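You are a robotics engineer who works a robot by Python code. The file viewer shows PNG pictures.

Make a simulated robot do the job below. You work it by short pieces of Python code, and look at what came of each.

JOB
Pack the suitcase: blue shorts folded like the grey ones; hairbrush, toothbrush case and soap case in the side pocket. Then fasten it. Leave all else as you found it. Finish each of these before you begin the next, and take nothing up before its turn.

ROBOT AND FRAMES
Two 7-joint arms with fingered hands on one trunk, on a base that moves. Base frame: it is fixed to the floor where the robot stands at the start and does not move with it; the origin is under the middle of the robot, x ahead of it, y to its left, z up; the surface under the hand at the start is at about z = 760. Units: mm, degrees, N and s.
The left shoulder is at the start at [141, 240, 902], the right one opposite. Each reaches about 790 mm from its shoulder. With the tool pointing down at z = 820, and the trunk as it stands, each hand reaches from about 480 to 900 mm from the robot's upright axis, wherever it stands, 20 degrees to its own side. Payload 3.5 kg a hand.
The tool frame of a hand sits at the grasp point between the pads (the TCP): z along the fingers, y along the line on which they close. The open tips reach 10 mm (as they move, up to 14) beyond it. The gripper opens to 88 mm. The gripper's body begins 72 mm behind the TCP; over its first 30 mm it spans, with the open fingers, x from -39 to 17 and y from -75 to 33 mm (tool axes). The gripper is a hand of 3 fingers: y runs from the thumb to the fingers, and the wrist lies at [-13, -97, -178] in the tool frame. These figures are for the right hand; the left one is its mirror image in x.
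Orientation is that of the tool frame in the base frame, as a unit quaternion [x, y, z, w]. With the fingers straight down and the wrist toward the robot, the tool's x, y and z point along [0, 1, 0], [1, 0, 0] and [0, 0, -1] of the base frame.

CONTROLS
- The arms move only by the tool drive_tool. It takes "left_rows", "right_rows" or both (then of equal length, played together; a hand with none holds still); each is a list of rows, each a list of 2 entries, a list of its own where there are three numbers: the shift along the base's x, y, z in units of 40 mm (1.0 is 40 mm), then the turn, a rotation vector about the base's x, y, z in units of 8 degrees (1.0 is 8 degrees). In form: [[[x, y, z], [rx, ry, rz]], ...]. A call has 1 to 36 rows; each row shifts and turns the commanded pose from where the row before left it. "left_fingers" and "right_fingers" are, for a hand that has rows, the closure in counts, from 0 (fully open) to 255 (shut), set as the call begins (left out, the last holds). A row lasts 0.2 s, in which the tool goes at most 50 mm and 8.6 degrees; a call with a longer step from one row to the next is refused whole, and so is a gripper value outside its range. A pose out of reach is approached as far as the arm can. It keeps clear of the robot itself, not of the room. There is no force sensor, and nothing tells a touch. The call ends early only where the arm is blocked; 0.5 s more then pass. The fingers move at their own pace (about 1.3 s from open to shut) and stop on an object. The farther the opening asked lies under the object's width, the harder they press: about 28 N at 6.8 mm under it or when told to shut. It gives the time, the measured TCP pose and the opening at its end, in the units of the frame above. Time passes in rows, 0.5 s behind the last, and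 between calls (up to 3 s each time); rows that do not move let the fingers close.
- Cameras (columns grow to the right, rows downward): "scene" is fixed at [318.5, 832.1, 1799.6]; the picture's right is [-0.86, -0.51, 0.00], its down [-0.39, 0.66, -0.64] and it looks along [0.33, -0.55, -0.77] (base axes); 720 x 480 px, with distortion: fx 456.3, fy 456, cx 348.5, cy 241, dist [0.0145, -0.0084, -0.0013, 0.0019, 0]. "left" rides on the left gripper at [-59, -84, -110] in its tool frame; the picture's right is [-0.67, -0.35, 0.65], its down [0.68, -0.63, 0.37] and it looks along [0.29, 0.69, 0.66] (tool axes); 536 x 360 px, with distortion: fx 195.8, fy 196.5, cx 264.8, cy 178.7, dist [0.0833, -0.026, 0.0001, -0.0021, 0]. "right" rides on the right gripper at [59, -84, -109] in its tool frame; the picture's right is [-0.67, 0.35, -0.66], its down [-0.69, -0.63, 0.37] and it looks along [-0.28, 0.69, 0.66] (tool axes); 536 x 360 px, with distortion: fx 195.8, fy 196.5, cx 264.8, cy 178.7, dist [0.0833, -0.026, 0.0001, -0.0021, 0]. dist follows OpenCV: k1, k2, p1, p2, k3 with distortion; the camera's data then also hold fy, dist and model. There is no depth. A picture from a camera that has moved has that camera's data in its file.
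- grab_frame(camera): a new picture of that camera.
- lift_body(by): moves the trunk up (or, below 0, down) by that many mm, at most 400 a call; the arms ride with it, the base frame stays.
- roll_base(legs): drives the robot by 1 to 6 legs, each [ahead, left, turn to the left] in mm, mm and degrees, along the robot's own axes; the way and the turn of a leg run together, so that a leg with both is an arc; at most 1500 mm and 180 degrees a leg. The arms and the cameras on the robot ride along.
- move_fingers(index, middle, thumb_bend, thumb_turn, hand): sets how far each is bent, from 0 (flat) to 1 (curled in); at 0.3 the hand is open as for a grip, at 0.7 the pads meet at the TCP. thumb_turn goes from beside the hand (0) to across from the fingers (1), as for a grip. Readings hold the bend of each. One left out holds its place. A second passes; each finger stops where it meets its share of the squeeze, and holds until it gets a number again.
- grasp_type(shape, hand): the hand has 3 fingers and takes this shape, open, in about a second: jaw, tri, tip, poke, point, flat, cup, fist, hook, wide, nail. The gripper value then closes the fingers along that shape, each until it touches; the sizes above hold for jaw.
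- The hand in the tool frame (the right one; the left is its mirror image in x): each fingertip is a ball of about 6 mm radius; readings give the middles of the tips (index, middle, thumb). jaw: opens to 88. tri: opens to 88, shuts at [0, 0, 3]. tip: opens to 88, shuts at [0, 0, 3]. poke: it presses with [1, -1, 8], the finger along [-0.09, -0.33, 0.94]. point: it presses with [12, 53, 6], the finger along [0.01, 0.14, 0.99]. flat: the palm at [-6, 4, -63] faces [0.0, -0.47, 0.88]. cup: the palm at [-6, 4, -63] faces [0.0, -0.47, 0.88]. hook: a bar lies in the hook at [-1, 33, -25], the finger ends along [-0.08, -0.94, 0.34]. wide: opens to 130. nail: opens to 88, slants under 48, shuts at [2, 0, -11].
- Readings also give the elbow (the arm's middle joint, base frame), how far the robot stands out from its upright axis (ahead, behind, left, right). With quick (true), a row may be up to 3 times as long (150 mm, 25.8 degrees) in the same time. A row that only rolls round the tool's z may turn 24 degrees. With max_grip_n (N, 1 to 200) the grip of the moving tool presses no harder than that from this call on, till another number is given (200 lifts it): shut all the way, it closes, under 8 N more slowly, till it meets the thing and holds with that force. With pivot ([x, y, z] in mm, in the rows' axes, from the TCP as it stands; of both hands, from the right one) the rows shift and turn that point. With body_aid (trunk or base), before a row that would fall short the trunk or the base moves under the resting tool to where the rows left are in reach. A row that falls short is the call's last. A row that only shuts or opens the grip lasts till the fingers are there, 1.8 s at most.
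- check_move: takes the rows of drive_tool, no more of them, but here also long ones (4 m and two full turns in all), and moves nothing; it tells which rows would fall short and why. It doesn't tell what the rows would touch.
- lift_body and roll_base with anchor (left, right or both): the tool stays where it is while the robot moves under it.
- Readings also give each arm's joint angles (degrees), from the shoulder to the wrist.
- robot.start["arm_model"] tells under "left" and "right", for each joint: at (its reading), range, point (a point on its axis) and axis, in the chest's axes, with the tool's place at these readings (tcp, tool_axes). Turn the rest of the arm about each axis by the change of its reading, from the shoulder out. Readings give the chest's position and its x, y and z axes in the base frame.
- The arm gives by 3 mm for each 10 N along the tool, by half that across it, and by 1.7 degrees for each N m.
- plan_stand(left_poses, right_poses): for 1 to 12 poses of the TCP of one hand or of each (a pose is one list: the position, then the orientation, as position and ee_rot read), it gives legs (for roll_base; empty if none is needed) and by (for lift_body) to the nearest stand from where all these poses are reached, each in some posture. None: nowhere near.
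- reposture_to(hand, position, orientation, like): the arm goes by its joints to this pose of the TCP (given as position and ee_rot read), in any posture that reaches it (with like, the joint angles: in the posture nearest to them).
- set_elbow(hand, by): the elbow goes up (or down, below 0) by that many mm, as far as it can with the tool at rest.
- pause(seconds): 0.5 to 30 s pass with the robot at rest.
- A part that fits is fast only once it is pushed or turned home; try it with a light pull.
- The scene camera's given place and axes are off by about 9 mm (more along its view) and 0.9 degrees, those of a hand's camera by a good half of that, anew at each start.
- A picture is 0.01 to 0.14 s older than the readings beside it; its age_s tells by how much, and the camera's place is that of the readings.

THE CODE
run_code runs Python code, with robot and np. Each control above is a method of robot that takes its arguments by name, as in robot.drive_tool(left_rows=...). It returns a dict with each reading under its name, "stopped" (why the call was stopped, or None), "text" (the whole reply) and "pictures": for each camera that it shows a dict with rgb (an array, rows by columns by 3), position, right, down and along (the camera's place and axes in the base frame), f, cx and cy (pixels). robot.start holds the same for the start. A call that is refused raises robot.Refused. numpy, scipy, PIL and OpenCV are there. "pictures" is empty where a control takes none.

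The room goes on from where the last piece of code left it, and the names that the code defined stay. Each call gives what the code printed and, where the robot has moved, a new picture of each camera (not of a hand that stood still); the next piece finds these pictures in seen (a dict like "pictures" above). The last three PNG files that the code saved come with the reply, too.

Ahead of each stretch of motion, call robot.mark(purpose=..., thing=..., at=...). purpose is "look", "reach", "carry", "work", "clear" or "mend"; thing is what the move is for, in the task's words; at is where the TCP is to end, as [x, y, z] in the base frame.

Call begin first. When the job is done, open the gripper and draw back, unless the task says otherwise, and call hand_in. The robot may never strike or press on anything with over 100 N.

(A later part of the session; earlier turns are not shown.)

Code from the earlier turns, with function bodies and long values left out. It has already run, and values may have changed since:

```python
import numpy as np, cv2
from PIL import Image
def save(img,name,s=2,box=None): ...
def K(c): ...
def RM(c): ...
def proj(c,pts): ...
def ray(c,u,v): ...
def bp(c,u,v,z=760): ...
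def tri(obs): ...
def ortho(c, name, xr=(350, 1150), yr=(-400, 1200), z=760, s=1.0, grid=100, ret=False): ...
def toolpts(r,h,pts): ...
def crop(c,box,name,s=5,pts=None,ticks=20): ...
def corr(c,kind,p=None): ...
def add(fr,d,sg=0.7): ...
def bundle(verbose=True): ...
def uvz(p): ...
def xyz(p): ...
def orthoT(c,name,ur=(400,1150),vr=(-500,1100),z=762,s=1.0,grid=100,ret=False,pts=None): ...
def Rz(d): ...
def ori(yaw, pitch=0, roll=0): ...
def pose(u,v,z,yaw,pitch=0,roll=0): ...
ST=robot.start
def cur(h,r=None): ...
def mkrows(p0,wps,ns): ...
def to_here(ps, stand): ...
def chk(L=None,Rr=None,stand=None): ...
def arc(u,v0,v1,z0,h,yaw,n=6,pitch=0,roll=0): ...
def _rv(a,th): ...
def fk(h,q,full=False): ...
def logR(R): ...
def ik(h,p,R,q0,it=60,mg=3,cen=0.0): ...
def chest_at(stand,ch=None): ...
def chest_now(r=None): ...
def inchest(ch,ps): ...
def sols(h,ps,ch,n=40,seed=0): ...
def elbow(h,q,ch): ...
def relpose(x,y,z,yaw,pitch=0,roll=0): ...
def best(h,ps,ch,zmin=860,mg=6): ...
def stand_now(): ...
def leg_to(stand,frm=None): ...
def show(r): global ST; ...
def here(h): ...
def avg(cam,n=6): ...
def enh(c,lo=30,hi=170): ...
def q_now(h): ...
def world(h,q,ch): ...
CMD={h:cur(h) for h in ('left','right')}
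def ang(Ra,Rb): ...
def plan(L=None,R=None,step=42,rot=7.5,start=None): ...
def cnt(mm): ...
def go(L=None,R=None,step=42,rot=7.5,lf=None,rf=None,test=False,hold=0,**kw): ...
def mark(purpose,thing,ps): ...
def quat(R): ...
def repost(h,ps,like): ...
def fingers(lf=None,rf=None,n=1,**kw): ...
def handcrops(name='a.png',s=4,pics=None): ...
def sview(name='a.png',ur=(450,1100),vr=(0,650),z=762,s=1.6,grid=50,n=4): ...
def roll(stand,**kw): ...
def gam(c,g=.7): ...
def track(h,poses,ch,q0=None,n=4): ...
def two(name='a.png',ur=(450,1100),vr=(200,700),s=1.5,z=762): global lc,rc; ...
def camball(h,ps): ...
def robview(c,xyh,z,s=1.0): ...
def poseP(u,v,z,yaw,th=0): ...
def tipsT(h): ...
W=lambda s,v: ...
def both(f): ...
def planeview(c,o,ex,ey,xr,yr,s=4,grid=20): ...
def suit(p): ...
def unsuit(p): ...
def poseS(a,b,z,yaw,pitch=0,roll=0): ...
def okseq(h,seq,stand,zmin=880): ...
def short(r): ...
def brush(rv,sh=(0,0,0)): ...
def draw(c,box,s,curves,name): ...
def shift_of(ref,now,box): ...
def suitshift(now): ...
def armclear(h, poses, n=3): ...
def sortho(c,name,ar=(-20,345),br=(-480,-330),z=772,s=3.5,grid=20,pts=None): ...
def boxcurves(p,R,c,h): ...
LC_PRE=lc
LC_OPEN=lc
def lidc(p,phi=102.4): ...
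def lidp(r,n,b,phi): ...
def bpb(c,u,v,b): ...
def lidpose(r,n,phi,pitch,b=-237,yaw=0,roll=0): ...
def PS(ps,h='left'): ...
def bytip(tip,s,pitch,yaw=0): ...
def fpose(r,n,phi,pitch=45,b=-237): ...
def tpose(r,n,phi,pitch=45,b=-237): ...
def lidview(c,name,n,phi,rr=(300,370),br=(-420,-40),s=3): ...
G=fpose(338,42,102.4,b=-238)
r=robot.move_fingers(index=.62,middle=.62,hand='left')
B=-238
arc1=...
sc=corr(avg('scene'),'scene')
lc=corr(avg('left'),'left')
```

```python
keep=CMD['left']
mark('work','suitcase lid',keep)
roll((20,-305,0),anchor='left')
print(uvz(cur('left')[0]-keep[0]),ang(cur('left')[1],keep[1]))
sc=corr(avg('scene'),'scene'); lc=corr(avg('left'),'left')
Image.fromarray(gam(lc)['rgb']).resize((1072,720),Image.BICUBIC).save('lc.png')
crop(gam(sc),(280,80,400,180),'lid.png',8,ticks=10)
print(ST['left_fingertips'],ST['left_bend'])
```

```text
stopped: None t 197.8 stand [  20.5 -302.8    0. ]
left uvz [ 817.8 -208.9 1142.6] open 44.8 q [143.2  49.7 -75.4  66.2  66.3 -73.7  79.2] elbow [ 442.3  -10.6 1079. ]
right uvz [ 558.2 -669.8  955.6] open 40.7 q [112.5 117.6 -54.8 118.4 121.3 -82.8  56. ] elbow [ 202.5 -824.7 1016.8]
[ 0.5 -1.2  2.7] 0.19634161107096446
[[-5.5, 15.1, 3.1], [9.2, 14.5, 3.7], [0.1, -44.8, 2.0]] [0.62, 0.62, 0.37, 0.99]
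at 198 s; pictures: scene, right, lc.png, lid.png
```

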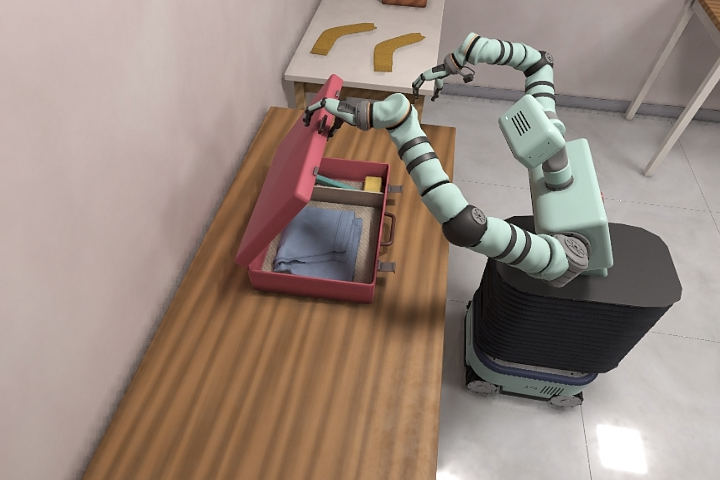

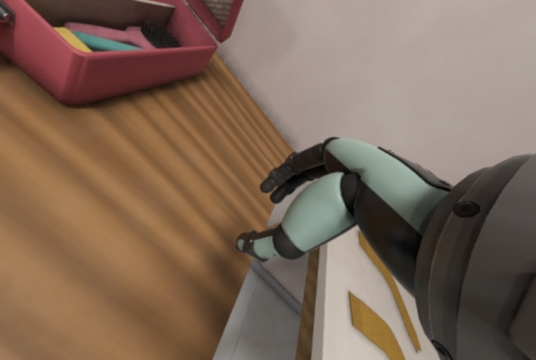

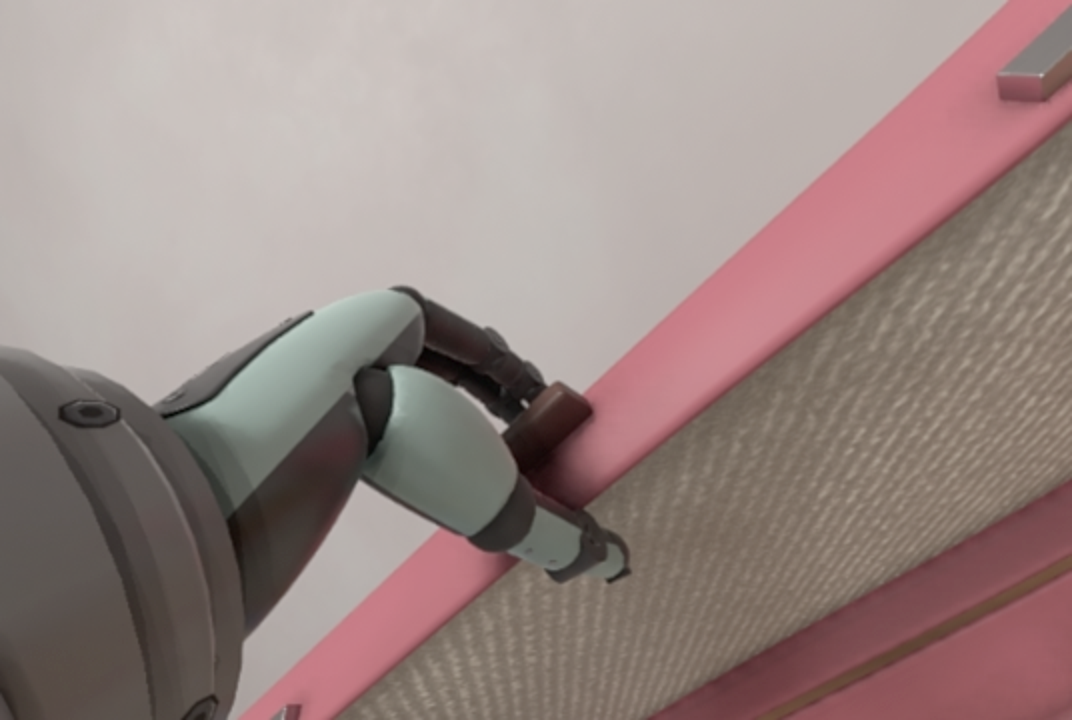

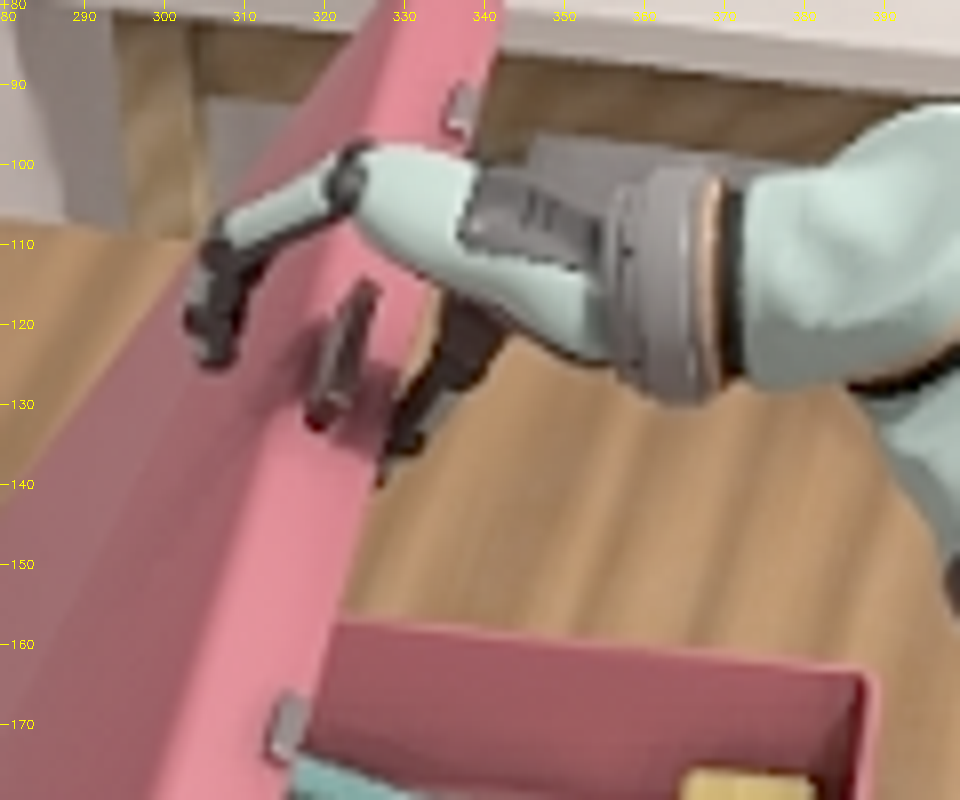

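```python
TT=np.array([0,-44.,2])
arc2=[tpose(313,-6.5,50,b=B),tpose(313,-7,43,b=B),tpose(314,-8,36,b=B),tpose(315,-10,29,b=B),tpose(316,-12,22,b=B),tpose(317,-13,15,b=B),bytip(TT,[14,B,872],45)]
end=[bytip(TT,[9,B,861],45),bytip(TT,[-9,B,850],45)]
print([uvz(p[0]) for p in [CMD['left']]+arc2])
armclear('left',arc2+end); go(L=arc2+end,test=True)
for st in [stand_now(),(-30,-303,0),(-70,-303,0)]:
  for pit,yw in [(65,0),(65,-15),(50,-15)]:
    Ls=[bytip(TT,[-65,-81,812],pit,yw),bytip(TT,[-36,-81,812],pit,yw),bytip(TT,[-13,-81,862],pit,yw)]
    print(st,pit,yw,short(chk(L=Ls,stand=st))[:160])
    track('left',Ls[:1],chest_at(st))
  Rs=[bytip(TT,[-65,-384,812],65),bytip(TT,[-36,-384,812],65),bytip(TT,[-13,-384,862],65)]
  print(st,short(chk(Rr=Rs,stand=st))[:160]); track('right',Rs[:1],chest_at(st))
```

```text
[array([ 817.8, -208.9, 1142.6]), array([ 788.6, -208.6, 1118.1]), array([ 761.1, -209.5, 1090.9]), array([ 736.1, -210.3, 1060.6]), array([ 714.5, -211. , 1026.5]), array([ 697.4, -211.6,  989.8]), array([ 685.3, -212. ,  952. ]), array([ 676.4, -212.3,  904.5])]
left arm axis to suitcase 184, to table 178 (radius ~55) end q [ 122.8   63.6  -85.9  130.8   54.7 -113.5  139.6] elbow [443.6  75.2 994. ]
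rows [10] every row is in reach

[  20.5 -302.8    0. ] 65 0 left hand would fall short: row 1 (row 1: joint 4 at its end (1 is at the shoulder); short by 68.0 mm and 3.0 degrees; another posture of the arm reaches the la
   left [579.4 -58.3 852.7] q [ -60.9  126.9   64.8  138.3    2.3 -105.2  155.7] err 28 2 elbow [320.2 180.7 975.8] wrist [403.8 -49.  825. ]
[  20.5 -302.8    0. ] 65 -15 left hand would fall short: row 1 (row 1: joint 4 at its end (1 is at the shoulder); short by 34.0 mm and 2.0 degrees; another posture of the arm reaches the la
   left [579.  -62.7 852.7] q [ 19.   74.6   0.1 134.2 -28.7 -36.1 113. ] err 46 5 elbow [216.4 220.9 803.5] wrist [429.3  28.8 819.3]
[  20.5 -302.8    0. ] 50 -15 left hand would fall short: row 1 (row 1: joint 4 at its end (1 is at the shoulder); short by 12.0 mm and 0.0 degrees; another posture of the arm reaches the la
   left [588.7 -64.9 847. ] q [-62.2 110.9  77.9 140.5   0.4 -57.7 130. ] err 3 0 elbow [245.4 213.5 986.9] wrist [401.1  -6.2 886.8]
[  20.5 -302.8    0. ] right hand would fall short: row 1, 2, 3 (row 1: joint 2 at its end (1 is at the shoulder); short by 66.0 mm and 11.0 degrees; another posture of the arm reache
   right [ 589.2 -361.2  852.7] q [-29.7 133.6  62.5 140.9  25.5 -83.  136.9] err 99 15 elbow [ 332.1 -752.3 1041. ] wrist [ 406.1 -497.2  931.3]
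(-30, -303, 0) 65 0 every row is in reach
   left [579.4 -58.3 852.7] q [ 42.7  71.2 -20.6 140.8  -3.1 -79.5 105.1] err 0 0 elbow [241.4 196.4 791.8] wrist [377.  -52.2 840. ]
(-30, -303, 0) 65 -15 every row is in reach
   left [579.  -62.7 852.7] q [ 59.3  98.5 -47.6 138.5 -19.  -65.5 138.9] err 0 0 elbow [229.3 219.6 930. ] wrist [385.   -4.4 840. ]
(-30, -303, 0) 50 -15 every row is in reach
   left [588.7 -64.9 847. ] q [ 67.1 100.8 -45.3 137.7   7.5 -54.1 119. ] err 0 0 elbow [229.9 216.9 949.2] wrist [398.2  -7.4 887. ]
(-30, -303, 0) every row is in reach
   right [ 589.2 -361.2  852.7] q [-63.  134.6  84.8 136.8   9.9 -88.1 137.4] err 92 11 elbow [ 304.1 -762.8  975. ] wrist [ 371.7 -499.1  883. ]
(-70, -303, 0) 65 0 every row is in reach
   left [579.4 -58.3 852.7] q [ 87.9  88.4 -73.9 134.3   0.6 -90.1 136.9] err 0 0 elbow [252.7 193.1 923.1] wrist [377.  -52.2 840. ]
(-70, -303, 0) 65 -15 every row is in reach
   left [579.  -62.7 852.7] q [ 81.2  95.7 -69.  130.9 -20.4 -63.3 141.7] err 0 0 elbow [218.1 208.7 936.2] wrist [385.   -4.4 840. ]
(-70, -303, 0) 50 -15 every row is in reach
   left [588.7 -64.9 847. ] q [ 91.   97.3 -70.1 129.9   4.5 -50.7 120.8] err 0 0 elbow [218.5 205.8 955.8] wrist [398.2  -7.4 887. ]
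(-70, -303, 0) every row is in reach
   right [ 589.2 -361.2  852.7] q [ 57.3  14.5 -25.  121.4 -20.2 -70.4  62.2] err 0 0 elbow [ 267.6 -558.4  649.1] wrist [ 387.6 -380.4  840.1]
at 198 s; pictures: scene
```

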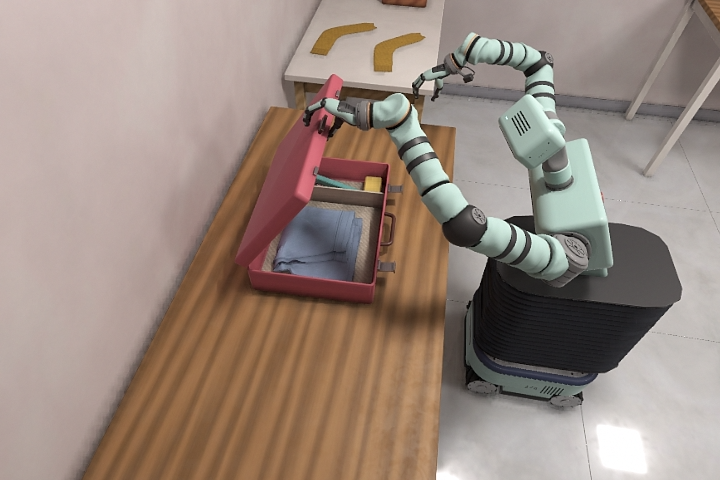

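```python
mark('work','suitcase lid',arc2[-1])
go(L=arc2,step=[20,21,21,21,21,21,17],lf=cnt(76))
sc=corr(avg('scene'),'scene'); lc=corr(avg('left'),'left')
Image.fromarray(gam(lc)['rgb']).resize((1072,720),Image.BICUBIC).save('lc.png')
crop(gam(sc),(350,140,450,300),'lid.png',6,ticks=10)
print(ST['left_fingertips'],ST['left_bend'],unsuit(toolpts(ST,'left',ST['left_fingertips'])),unsuit(lc['position']))
o=suit([0,0,0]); eb=suit([0,1,0])-o
Image.fromarray(planeview(gam(lc),o,-eb,np.array([0,0,-1.]),(150,420),(-930,-780),s=4,grid=10)).save('front.png')
```

```text
stopped: None t 201.3 stand [  20.6 -302.7    0. ]
left uvz [ 673.8 -211.2  906.4] open 74.1 q [ 125.    64.3  -84.   126.9   54.8 -108.1  133.8] elbow [ 439.5   79.6 1003.8]
right uvz [ 557.8 -669.7  956.1] open 40.7 q [112.4 117.5 -55.  118.3 121.1 -82.6  56. ] elbow [ 202.5 -824.7 1016.8]
left err uvz [-2.6  1.1  1.9] deg 0.3 tips [ -4.9  44.3   2.4   8.7  44.    1.8  -0.5 -44.6   2.3]
[[-4.9, 44.3, 2.4], [8.7, 44.0, 1.8], [-0.5, -44.6, 2.3]] [0.36, 0.36, 0.37, 0.98] [[  74.1 -241.8  936.2]
 [  73.5 -228.2  936.4]
 [  11.4 -237.3  873.1]] [-101.2 -297.7  930.2]
at 201 s; pictures: scene, left, lc.png, lid.png, front.png
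```

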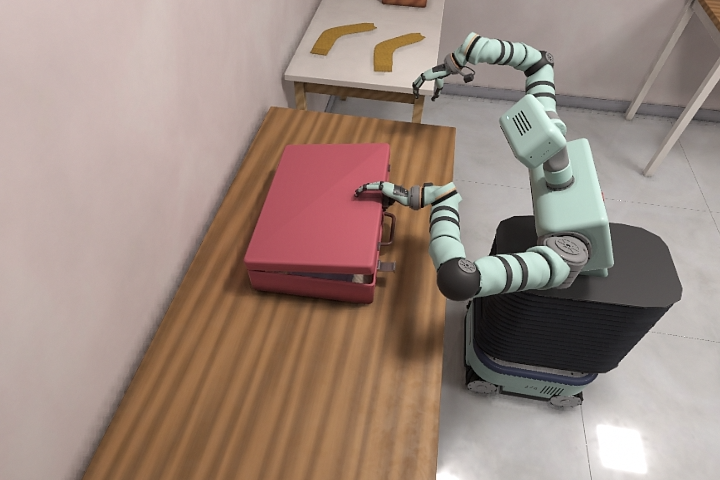

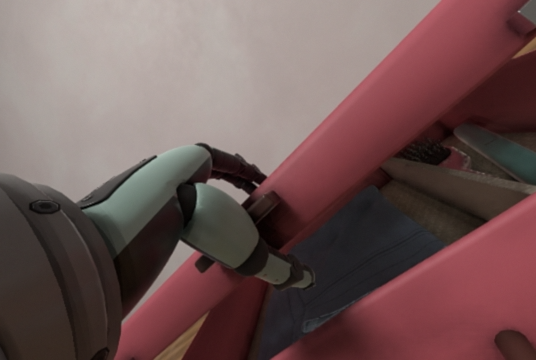

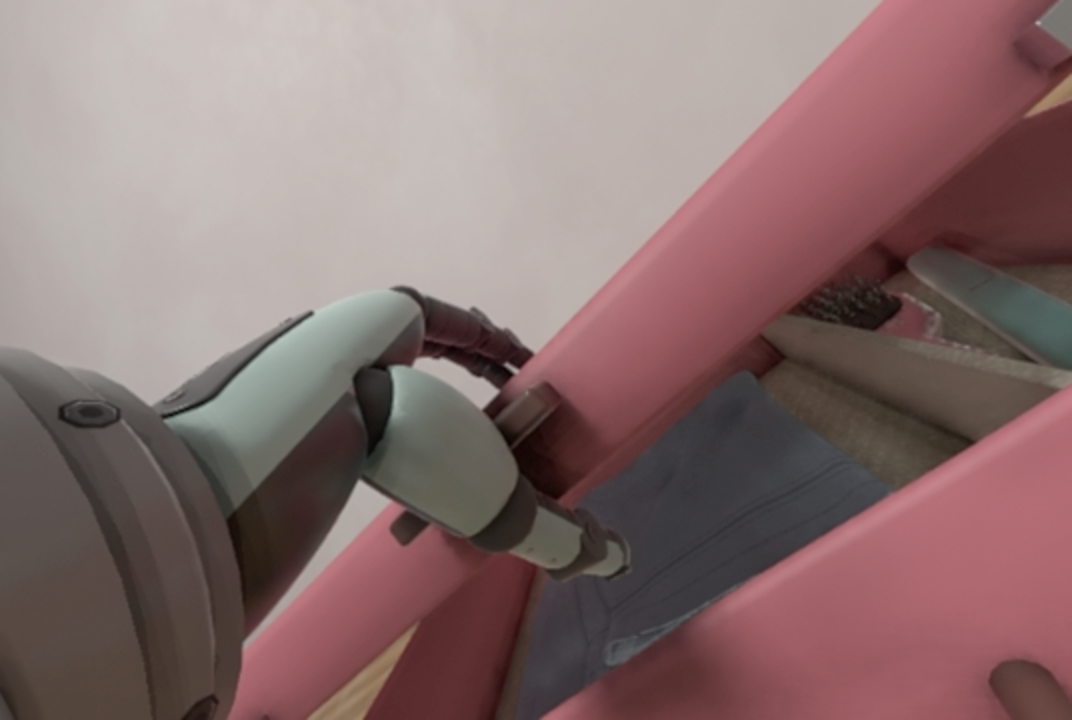

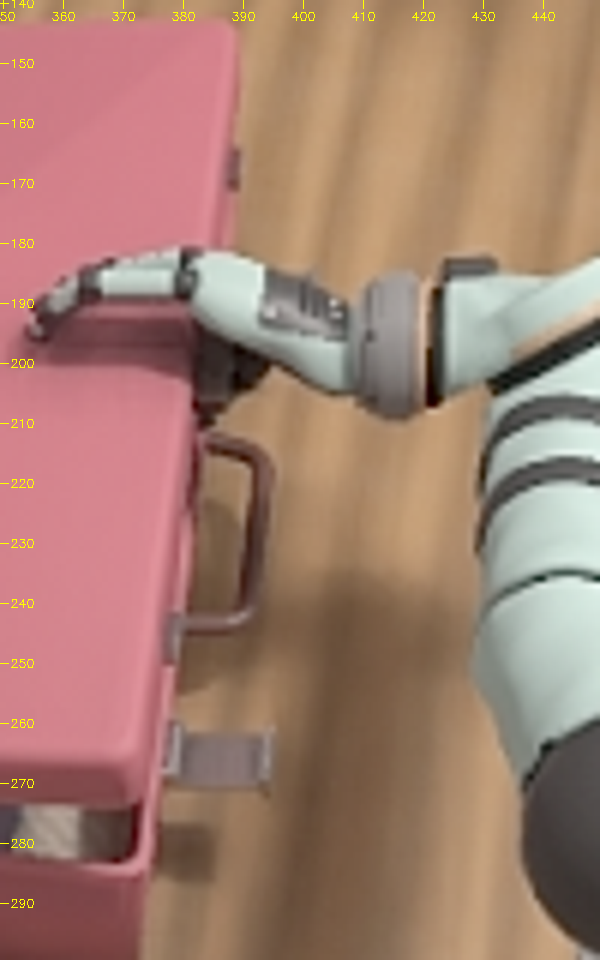

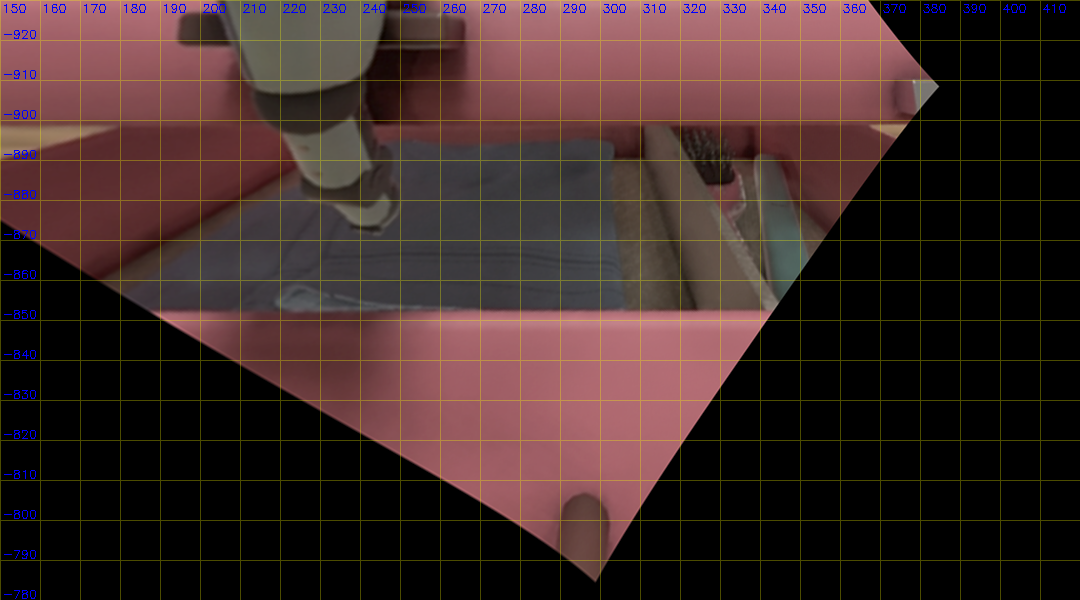

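```python
end=[bytip(TT,s,45) for s in ([7,B,860.5],[-2,B,858],[-8,B,852],[-12,B,844],[-32,B,838])]
mark('work','suitcase lid',end[-2])
go(L=end,step=[7,5,4.5,5,11])
sc=corr(avg('scene'),'scene'); lc=corr(avg('left'),'left')
Image.fromarray(gam(lc)['rgb']).resize((1072,720),Image.BICUBIC).save('lc.png')
crop(gam(sc),(230,140,450,310),'lid.png',5,ticks=10)
print(unsuit(toolpts(ST,'left',ST['left_fingertips'])),unsuit(lc['position']))
Image.fromarray(planeview(gam(lc),o,-eb,np.array([0,0,-1.]),(150,440),(-900,-760),s=4,grid=10)).save('front.png')
```

```text
stopped: None t 204.3 stand [  20.6 -302.7    0. ]
left uvz [ 629.6 -211.8  870.1] open 73.7 q [ 121.1   63.1  -85.1  136.6   58.3 -122.6  145.9] elbow [443.9  79.6 983.6]
right uvz [ 558.2 -669.7  955.8] open 40.7 q [112.5 117.6 -54.8 118.4 121.3 -82.9  56. ] elbow [ 202.5 -824.7 1016.8]
left err uvz [-0.8  1.9 -0.4] deg 0.2 tips [ -4.9  44.3   2.4   8.7  44.    1.8  -0.5 -44.6   2.3]
[[  29.9 -241.   899.8]
 [  29.3 -227.4  900. ]
 [ -32.8 -236.5  836.9]] [-143.8 -295.4  894.2]
at 204 s; pictures: scene, left, lc.png, lid.png, front.png
```

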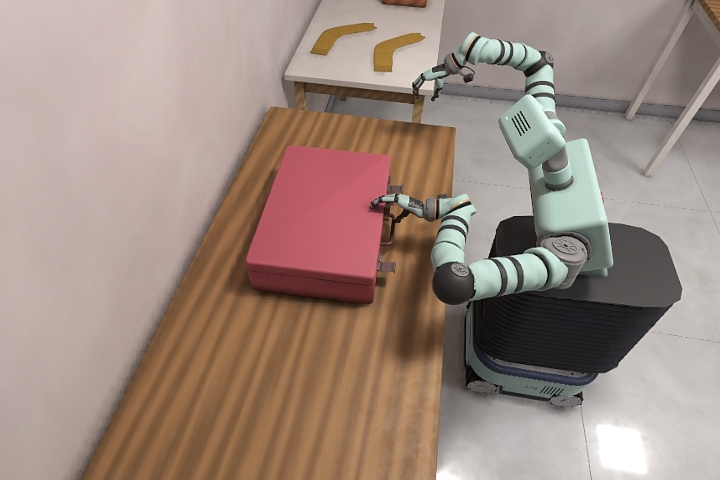

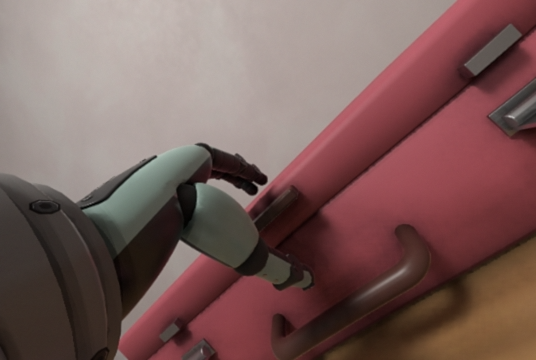

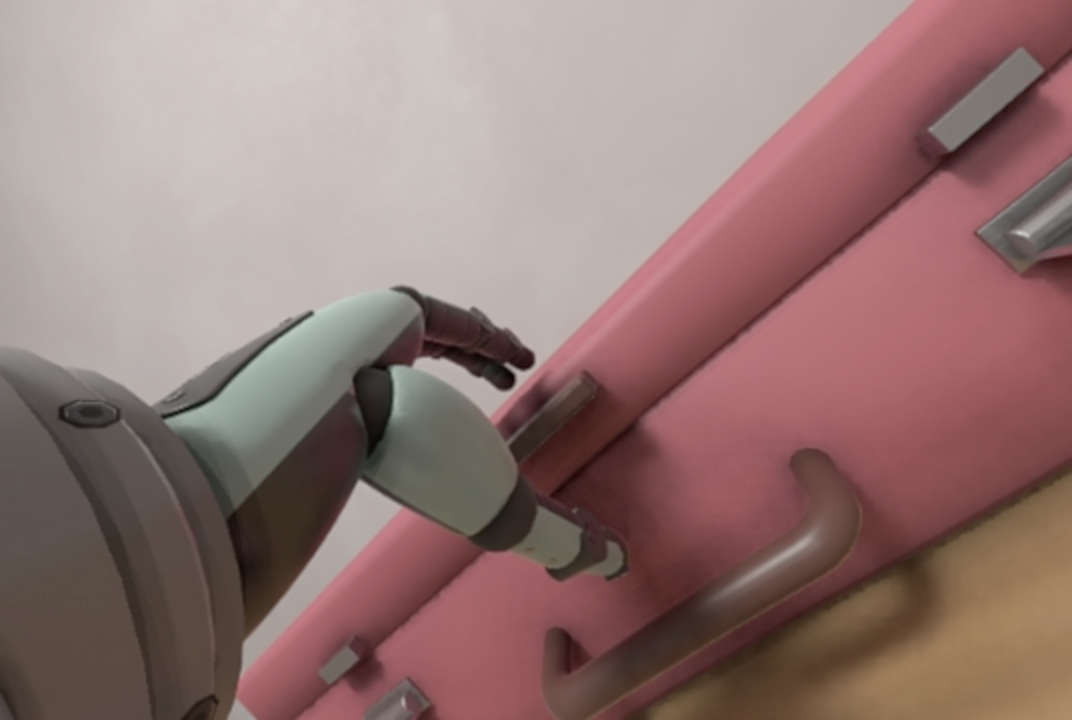

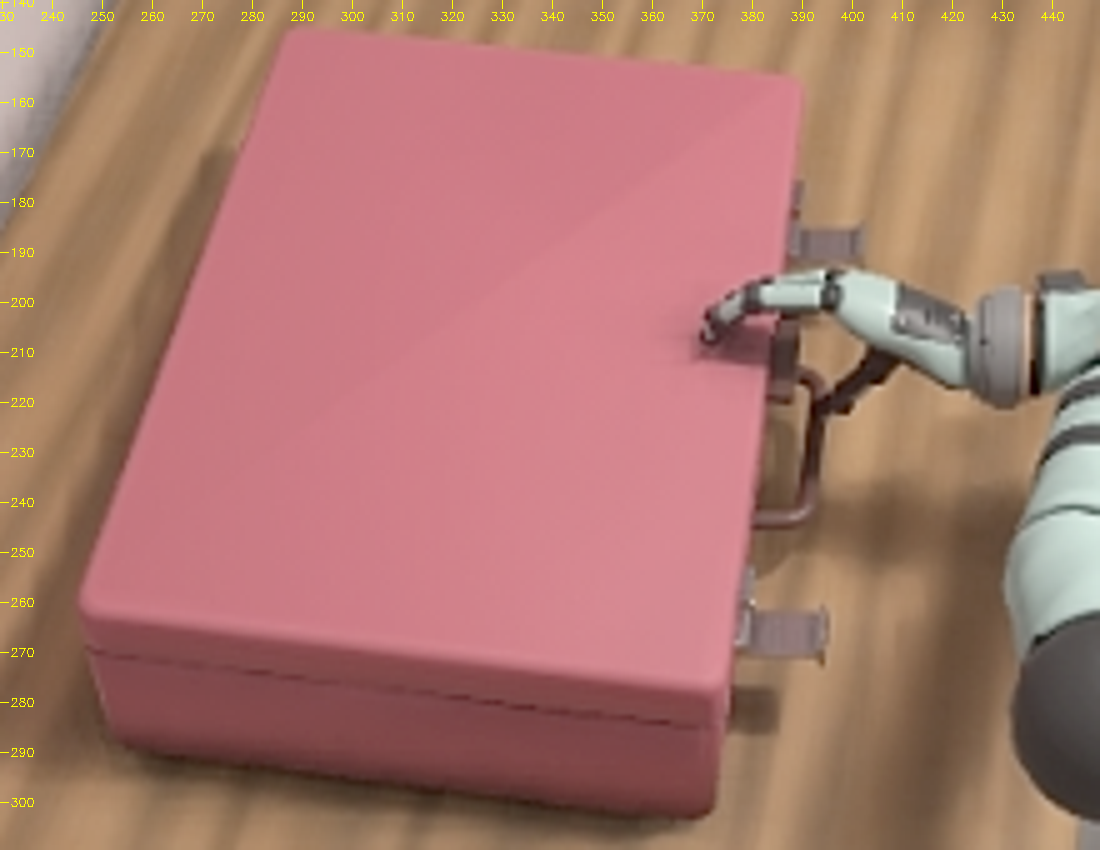

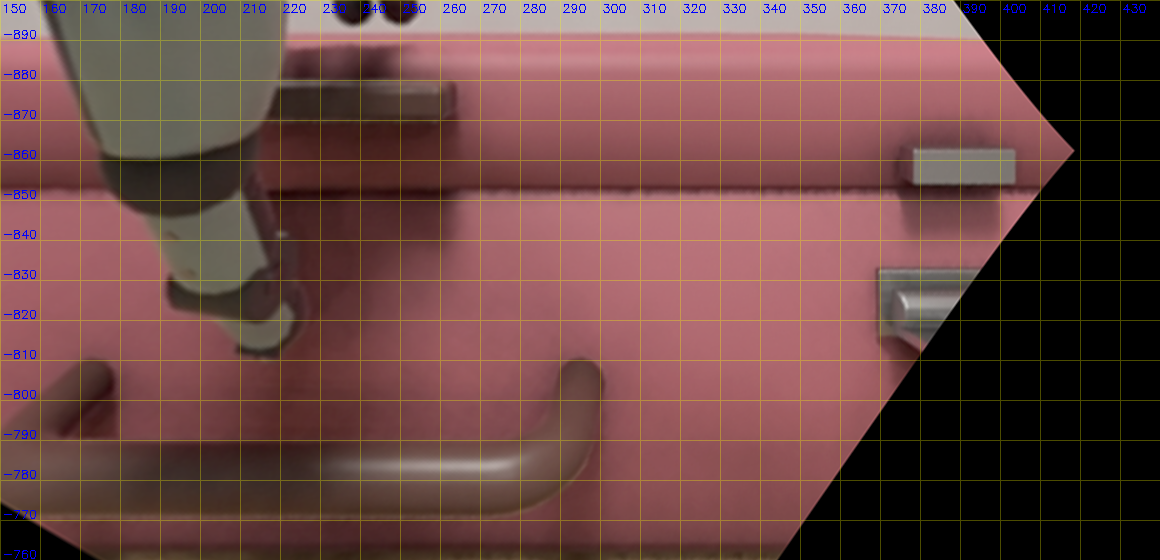

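```python
LC_SHUT=lc; SC_SHUT=sc
crop(gam(LC_PRE),(190,90,260,160),'l1.png',12,ticks=10)
crop(gam(sc),(372,250,402,280),'l2.png',28,ticks=5)
crop(gam(sc),(380,172,410,202),'l3.png',28,ticks=5)
print(unsuit(LC_PRE['position']))
```

```text
[-199.   -90.9  902. ]
at 204 s; pictures: l1.png, l2.png, l3.png
```

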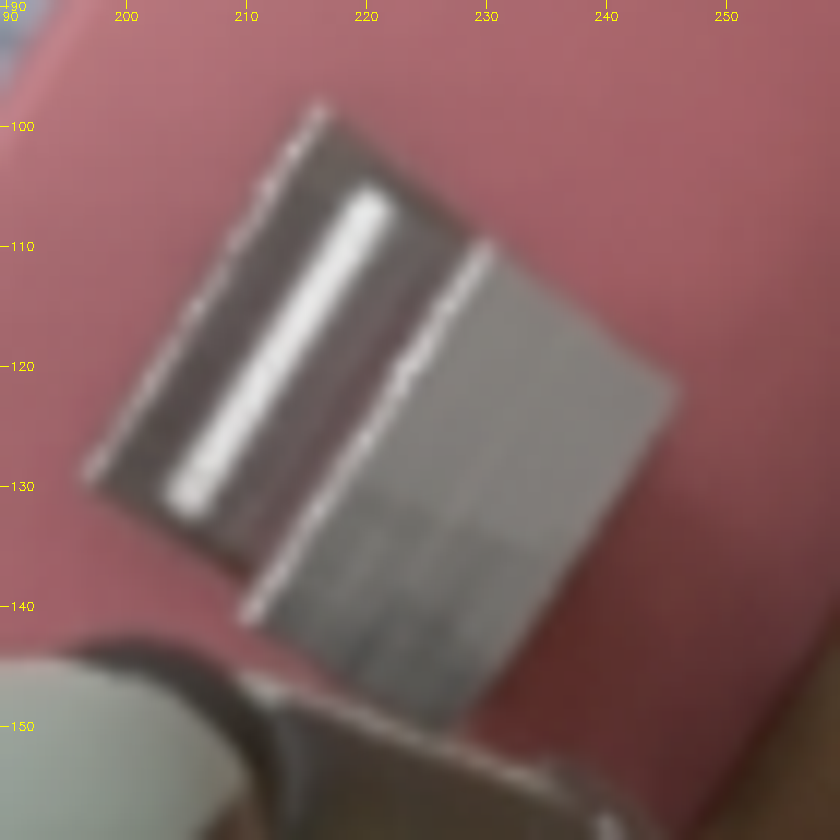

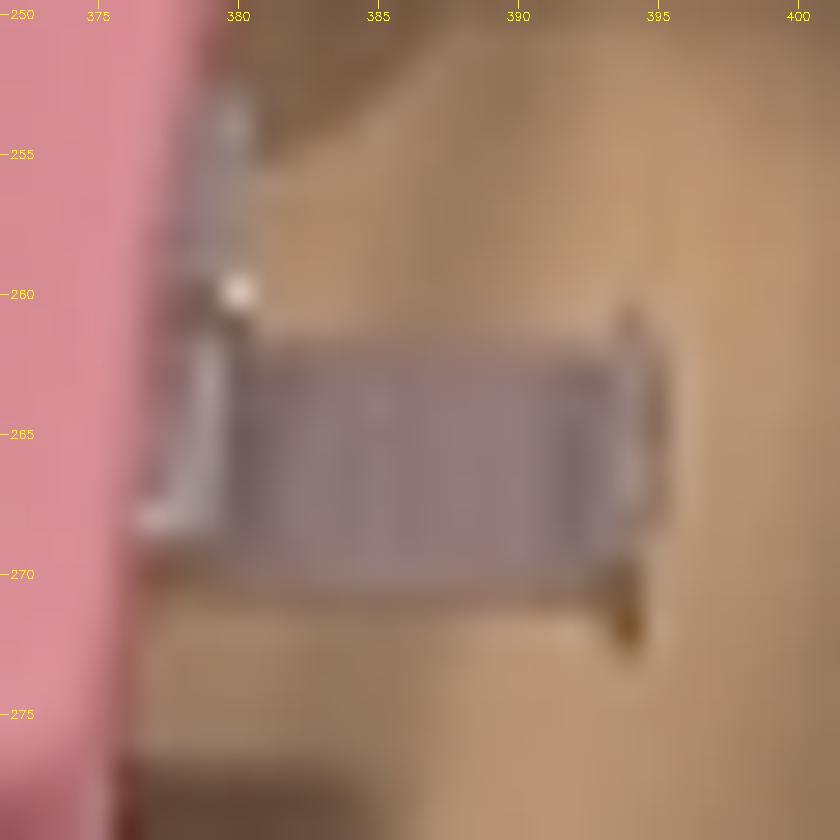

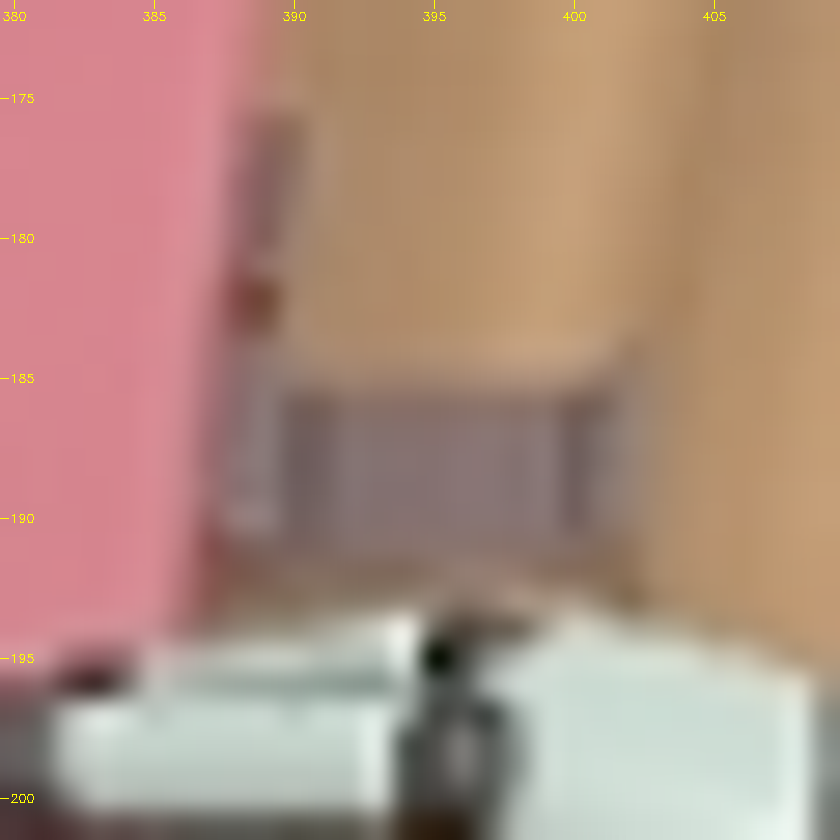

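```python
for nm,ob in dict(TtopL=[(sc,394.8,268.3),(LC_PRE,209.8,141.5)],TtopR=[(sc,395,260.5),(LC_PRE,230.5,110)],TbotL=[(sc,394.3,273),(LC_PRE,226.5,152.5)],baseL=[(sc,376.7,268),(LC_PRE,196.3,129.5)],barrelL=[(sc,378.5,269),(LC_PRE,205,132)]).items():
    p,e=tri(ob); print(nm,unsuit(p),e)
print('TbotR',unsuit(bpb(LC_PRE,246.3,122.5,-98)))
for nm,ob in dict(catchR_L=[(lc,463.5,65),(sc,389.8,181)],catchL_L=[(lc,160,337),(sc,380,260)],barrelR_L=[(lc,510,121),(sc,388.5,191)]).items():
    p,e=tri(ob); print(nm,unsuit(p),e)
def latch(b,pit=70):
    return [bytip(TT,[-80,b,800],pit),bytip(TT,[-36,b,797],pit),bytip(TT,[-15,b,856],pit)]
for st in [(-110,-230,0),(-130,-220,0),(-150,-220,0)]:
    print(st,short(chk(L=latch(-82),Rr=latch(-385),stand=st))[:300])
    track('left',latch(-82),chest_at(st)); track('right',[pose(470,-480,900,0,40)]+latch(-385),chest_at(st))
```

```text
TtopL [-49.9 -71.4 837.5] [0.4, 0.4]
TtopR [-48.2 -99.7 835.7] [0.7, 0.7]
TbotL [-50.  -69.9 819.8] [0.4, 0.4]
baseL [ -2.8 -68.2 834.2] [0.1, 0.1]
barrelL [ -7.6 -70.8 827.7] [0.4, 0.4]
TbotR [-84.1 -98.  838.9]
catchR_L [  -8.6 -373.1  864.2] [0.2, 0.2]
catchL_L [ -8.9 -74.1 862.6] [0.2, 0.2]
barrelR_L [  -8.  -369.8  826.3] [0.6, 0.6]
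(-110, -230, 0) every row is in reach
   left [560.9 -59.9 842. ] q [  89.5   69.9  -75.1  126.5   -1.  -101.8  135.1] err 0 0 elbow [278.3 214.5 874. ] wrist [360.3 -53.7 811.8]
   left [604.8 -58.5 839. ] q [ 81.6  64.5 -62.6 116.3  -8.6 -87.7 125.5] err 0 0 elbow [279.3 204.7 837.5] wrist [404.2 -52.3 808.8]
   left [625.8 -57.8 898. ] q [ 82.8  63.1 -51.6 114.   -3.4 -80.1 113.1] err 0 0 elbow [286.3 198.6 842.7] wrist [425.2 -51.6 867.7]
   right [ 470. -480.  900.] q [  1.8 117.6  37.9 139.9  50.6 -71.6 117.4] err 0 0 elbow [ 128.4 -730.2 1026.4] wrist [ 281.5 -492.7  974. ]
   right [ 570.6 -362.8  842. ] q [ -1.6 116.7  24.7 139.    0.7 -63.1 136.5] err 149 15 elbow [ 129.2 -735.4 1014.4] wrist [ 291.8 -521.7  912. ]
   right [ 614.6 -361.3  839. ] q [ -4.  116.2  27.3 134.5  -1.5 -57.2 135.7] err 176 15 elbow [ 129.1 -736.5 1011.9] wrist [ 309.4 -533.9  916.8]
   right [ 635.6 -360.7  898. ] q [ -5.8 115.9  29.3 131.6  -5.7 -55.6 135.2] err 177 14 elbow [ 128.9 -737.2 1010.2] wrist [ 320.  -542.3  920.2]
(-130, -220, 0) every row is in reach
   left [560.9 -59.9 842. ] q [ 90.9  66.9 -74.9 121.7  -1.5 -99.2 134. ] err 0 0 elbow [269.2 212.3 870.7] wrist [360.3 -53.7 811.8]
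   left [604.8 -58.5 839. ] q [ 83.6  61.4 -63.  111.2  -9.5 -85.2 124.6] err 0 0 elbow [270.7 200.7 834.7] wrist [404.2 -52.3 808.8]
   left [625.8 -57.8 898. ] q [ 85.   59.9 -52.6 108.7  -4.8 -77.6 112.4] err 0 0 elbow [278.1 193.6 840.8] wrist [425.2 -51.6 867.7]
   right [ 470. -480.  900.] q [ 65.4  97.2 -20.2 139.8  55.  -79.7 102.3] err 0 0 elbow [ 138.7 -740.3  944.4] wrist [ 281.5 -492.7  974. ]
   right [ 570.6 -362.8  842. ] q [ 67.7  53.2 -43.3 118.2 -16.1 -76.1 105.9] err 0 0 elbow [ 243.6 -635.   763.8] wrist [ 370.8 -381.9  811.9]
   right [ 614.6 -361.3  839. ] q [ 69.5  48.5 -40.6 107.6 -20.4 -66.7 103.2] err 0 0 elbow [ 255.4 -613.6  756. ] wrist [ 414.8 -380.5  808.9]
   right [ 635.6 -360.7  898. ] q [ 75.7  47.4 -35.7 105.  -11.7 -64.2  93.8] err 0 0 elbow [ 276.6 -601.3  777.5] wrist [ 435.8 -379.8  867.9]
(-150, -220, 0) every row is in reach
   left [560.9 -59.9 842. ] q [ 91.8  65.7 -74.9 117.2  -2.7 -95.3 133.6] err 0 0 elbow [254.2 206.6 871.1] wrist [360.3 -53.7 811.8]
   left [604.8 -58.5 839. ] q [ 84.9  59.8 -63.2 106.3 -10.9 -81.5 124.5] err 0 0 elbow [257.  192.9 835.1] wrist [404.2 -52.3 808.8]
   left [625.8 -57.8 898. ] q [ 86.6  58.3 -53.2 103.6  -6.5 -73.9 112.2] err 0 0 elbow [264.7 185.2 842. ] wrist [425.2 -51.6 867.7]
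   right [ 470. -480.  900.] q [ 73.4  95.7 -29.3 136.2  53.2 -77.7 100.9] err 0 0 elbow [ 131.2 -735.8  944.4] wrist [ 281.5 -492.7  974. ]
   right [ 570.6 -362.8  842. ] q [ 70.5  53.1 -44.9 113.7 -16.6 -73.8 107.5] err 0 0 elbow [ 232.5 -630.6  771.8] wrist [ 370.8 -381.9  811.9]
   right [ 614.6 -361.3  839. ] q [ 72.2  48.  -42.  102.6 -21.5 -64.2 104.9] err 0 0 elbow [ 244.5 -607.4  763.4] wrist [ 414.8 -380.5  808.9]
   right [ 635.6 -360.7  898. ] q [ 78.2  46.9 -37.2  99.8 -13.3 -61.2  95.3] err 0 0 elbow [ 264.3 -595.1  785.3] wrist [ 435.8 -379.8  867.9]
at 204 s; pictures: scene
```

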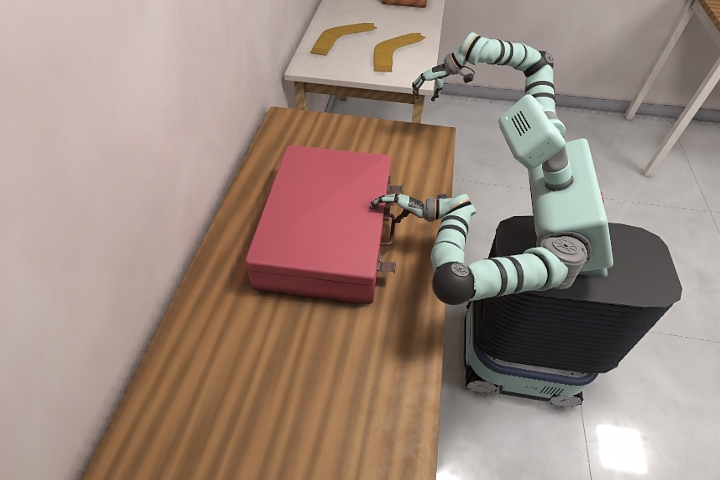

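```python
TT=np.array([0,-50.5,.8]); PIT=66; BL,BR=-85,-385
preL=bytip(TT,[-72,BL,806],PIT); preR=bytip(TT,[-72,BR,806],PIT)
mark('reach','suitcase latches',preL)
roll((-140,-220,0))
mL=pose(510,-85,862,1,56); mR=pose(490,-450,895,1,42)
armclear('left',[mL,preL]); armclear('right',[mR,preR])
go(L=[mL,preL],R=[mR,preR],step=[42,30],lf=0,rf=0,max_grip_n=200)
sc=corr(avg('scene'),'scene'); lc=corr(avg('left'),'left'); rc=corr(avg('right'),'right')
Image.fromarray(np.vstack([gam(lc)['rgb'],gam(rc)['rgb']])).resize((1072,1440),Image.BICUBIC).save('lc.png')
crop(gam(sc),(350,140,470,310),'lid.png',6,ticks=10)
for h in ('left','right'): print(h,unsuit(toolpts(ST,h,ST[h+'_fingertips'])))
```

```text
stopped: None t 206.4 stand [-140.  -223.     0.1]
left uvz [ 469.6 -128.6  867.8] open 73.6 q [ 121.    63.1  -85.1  136.5   58.2 -122.5  145.9] elbow [283.4 157.5 986.6]
right uvz [ 398.2 -587.7  954.3] open 40.7 q [112.5 117.6 -54.8 118.3 121.3 -82.8  56. ] elbow [  40.8 -738.3 1015.5]
left arm axis to suitcase 254, to table 96 (radius ~55) end q [112.6  67.2 -97.8 116.5  10.  -98.9 146.5] elbow [272.4 187.1 950.6]
right arm axis to suitcase 254, to table 90 (radius ~55) end q [ 92.3  63.1 -70.7 113.6  -0.8 -85.6 126.3] elbow [ 267.9 -641.8  874. ]
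stopped: None t 208.9 stand [-139.9 -223.     0. ]
left uvz [575.5 -59.5 853.2] open 81.7 q [112.4  68.1 -96.9 118.3  10.3 -99.8 146.1] elbow [270.6 193.5 949.4]
right uvz [ 585.2 -359.4  852.4] open 81.7 q [ 91.   63.2 -68.8 114.9  -0.9 -85.9 125. ] elbow [ 266.7 -641.3  872.6]
left err uvz [-0.1  2.9  0.7] deg 0.4 tips [ -4.8  48.2   2.7   9.3  50.    4.1   0.2 -50.3   0.5]
right err uvz [-0.1  2.9 -0.1] deg 0.3 tips [  4.8  49.6   2.   -8.4  49.8   2.9  -0.2 -49.7   1.2]
left [[-30.2 -86.6 896.2]
 [-28.2 -72.5 897.2]
 [-72.2 -82.1 807. ]]
right [[ -30.3 -377.2  897. ]
 [ -29.4 -390.4  896.8]
 [ -71.2 -382.5  806.5]]
at 210 s; pictures: scene, right, left, lc.png, lid.png
```

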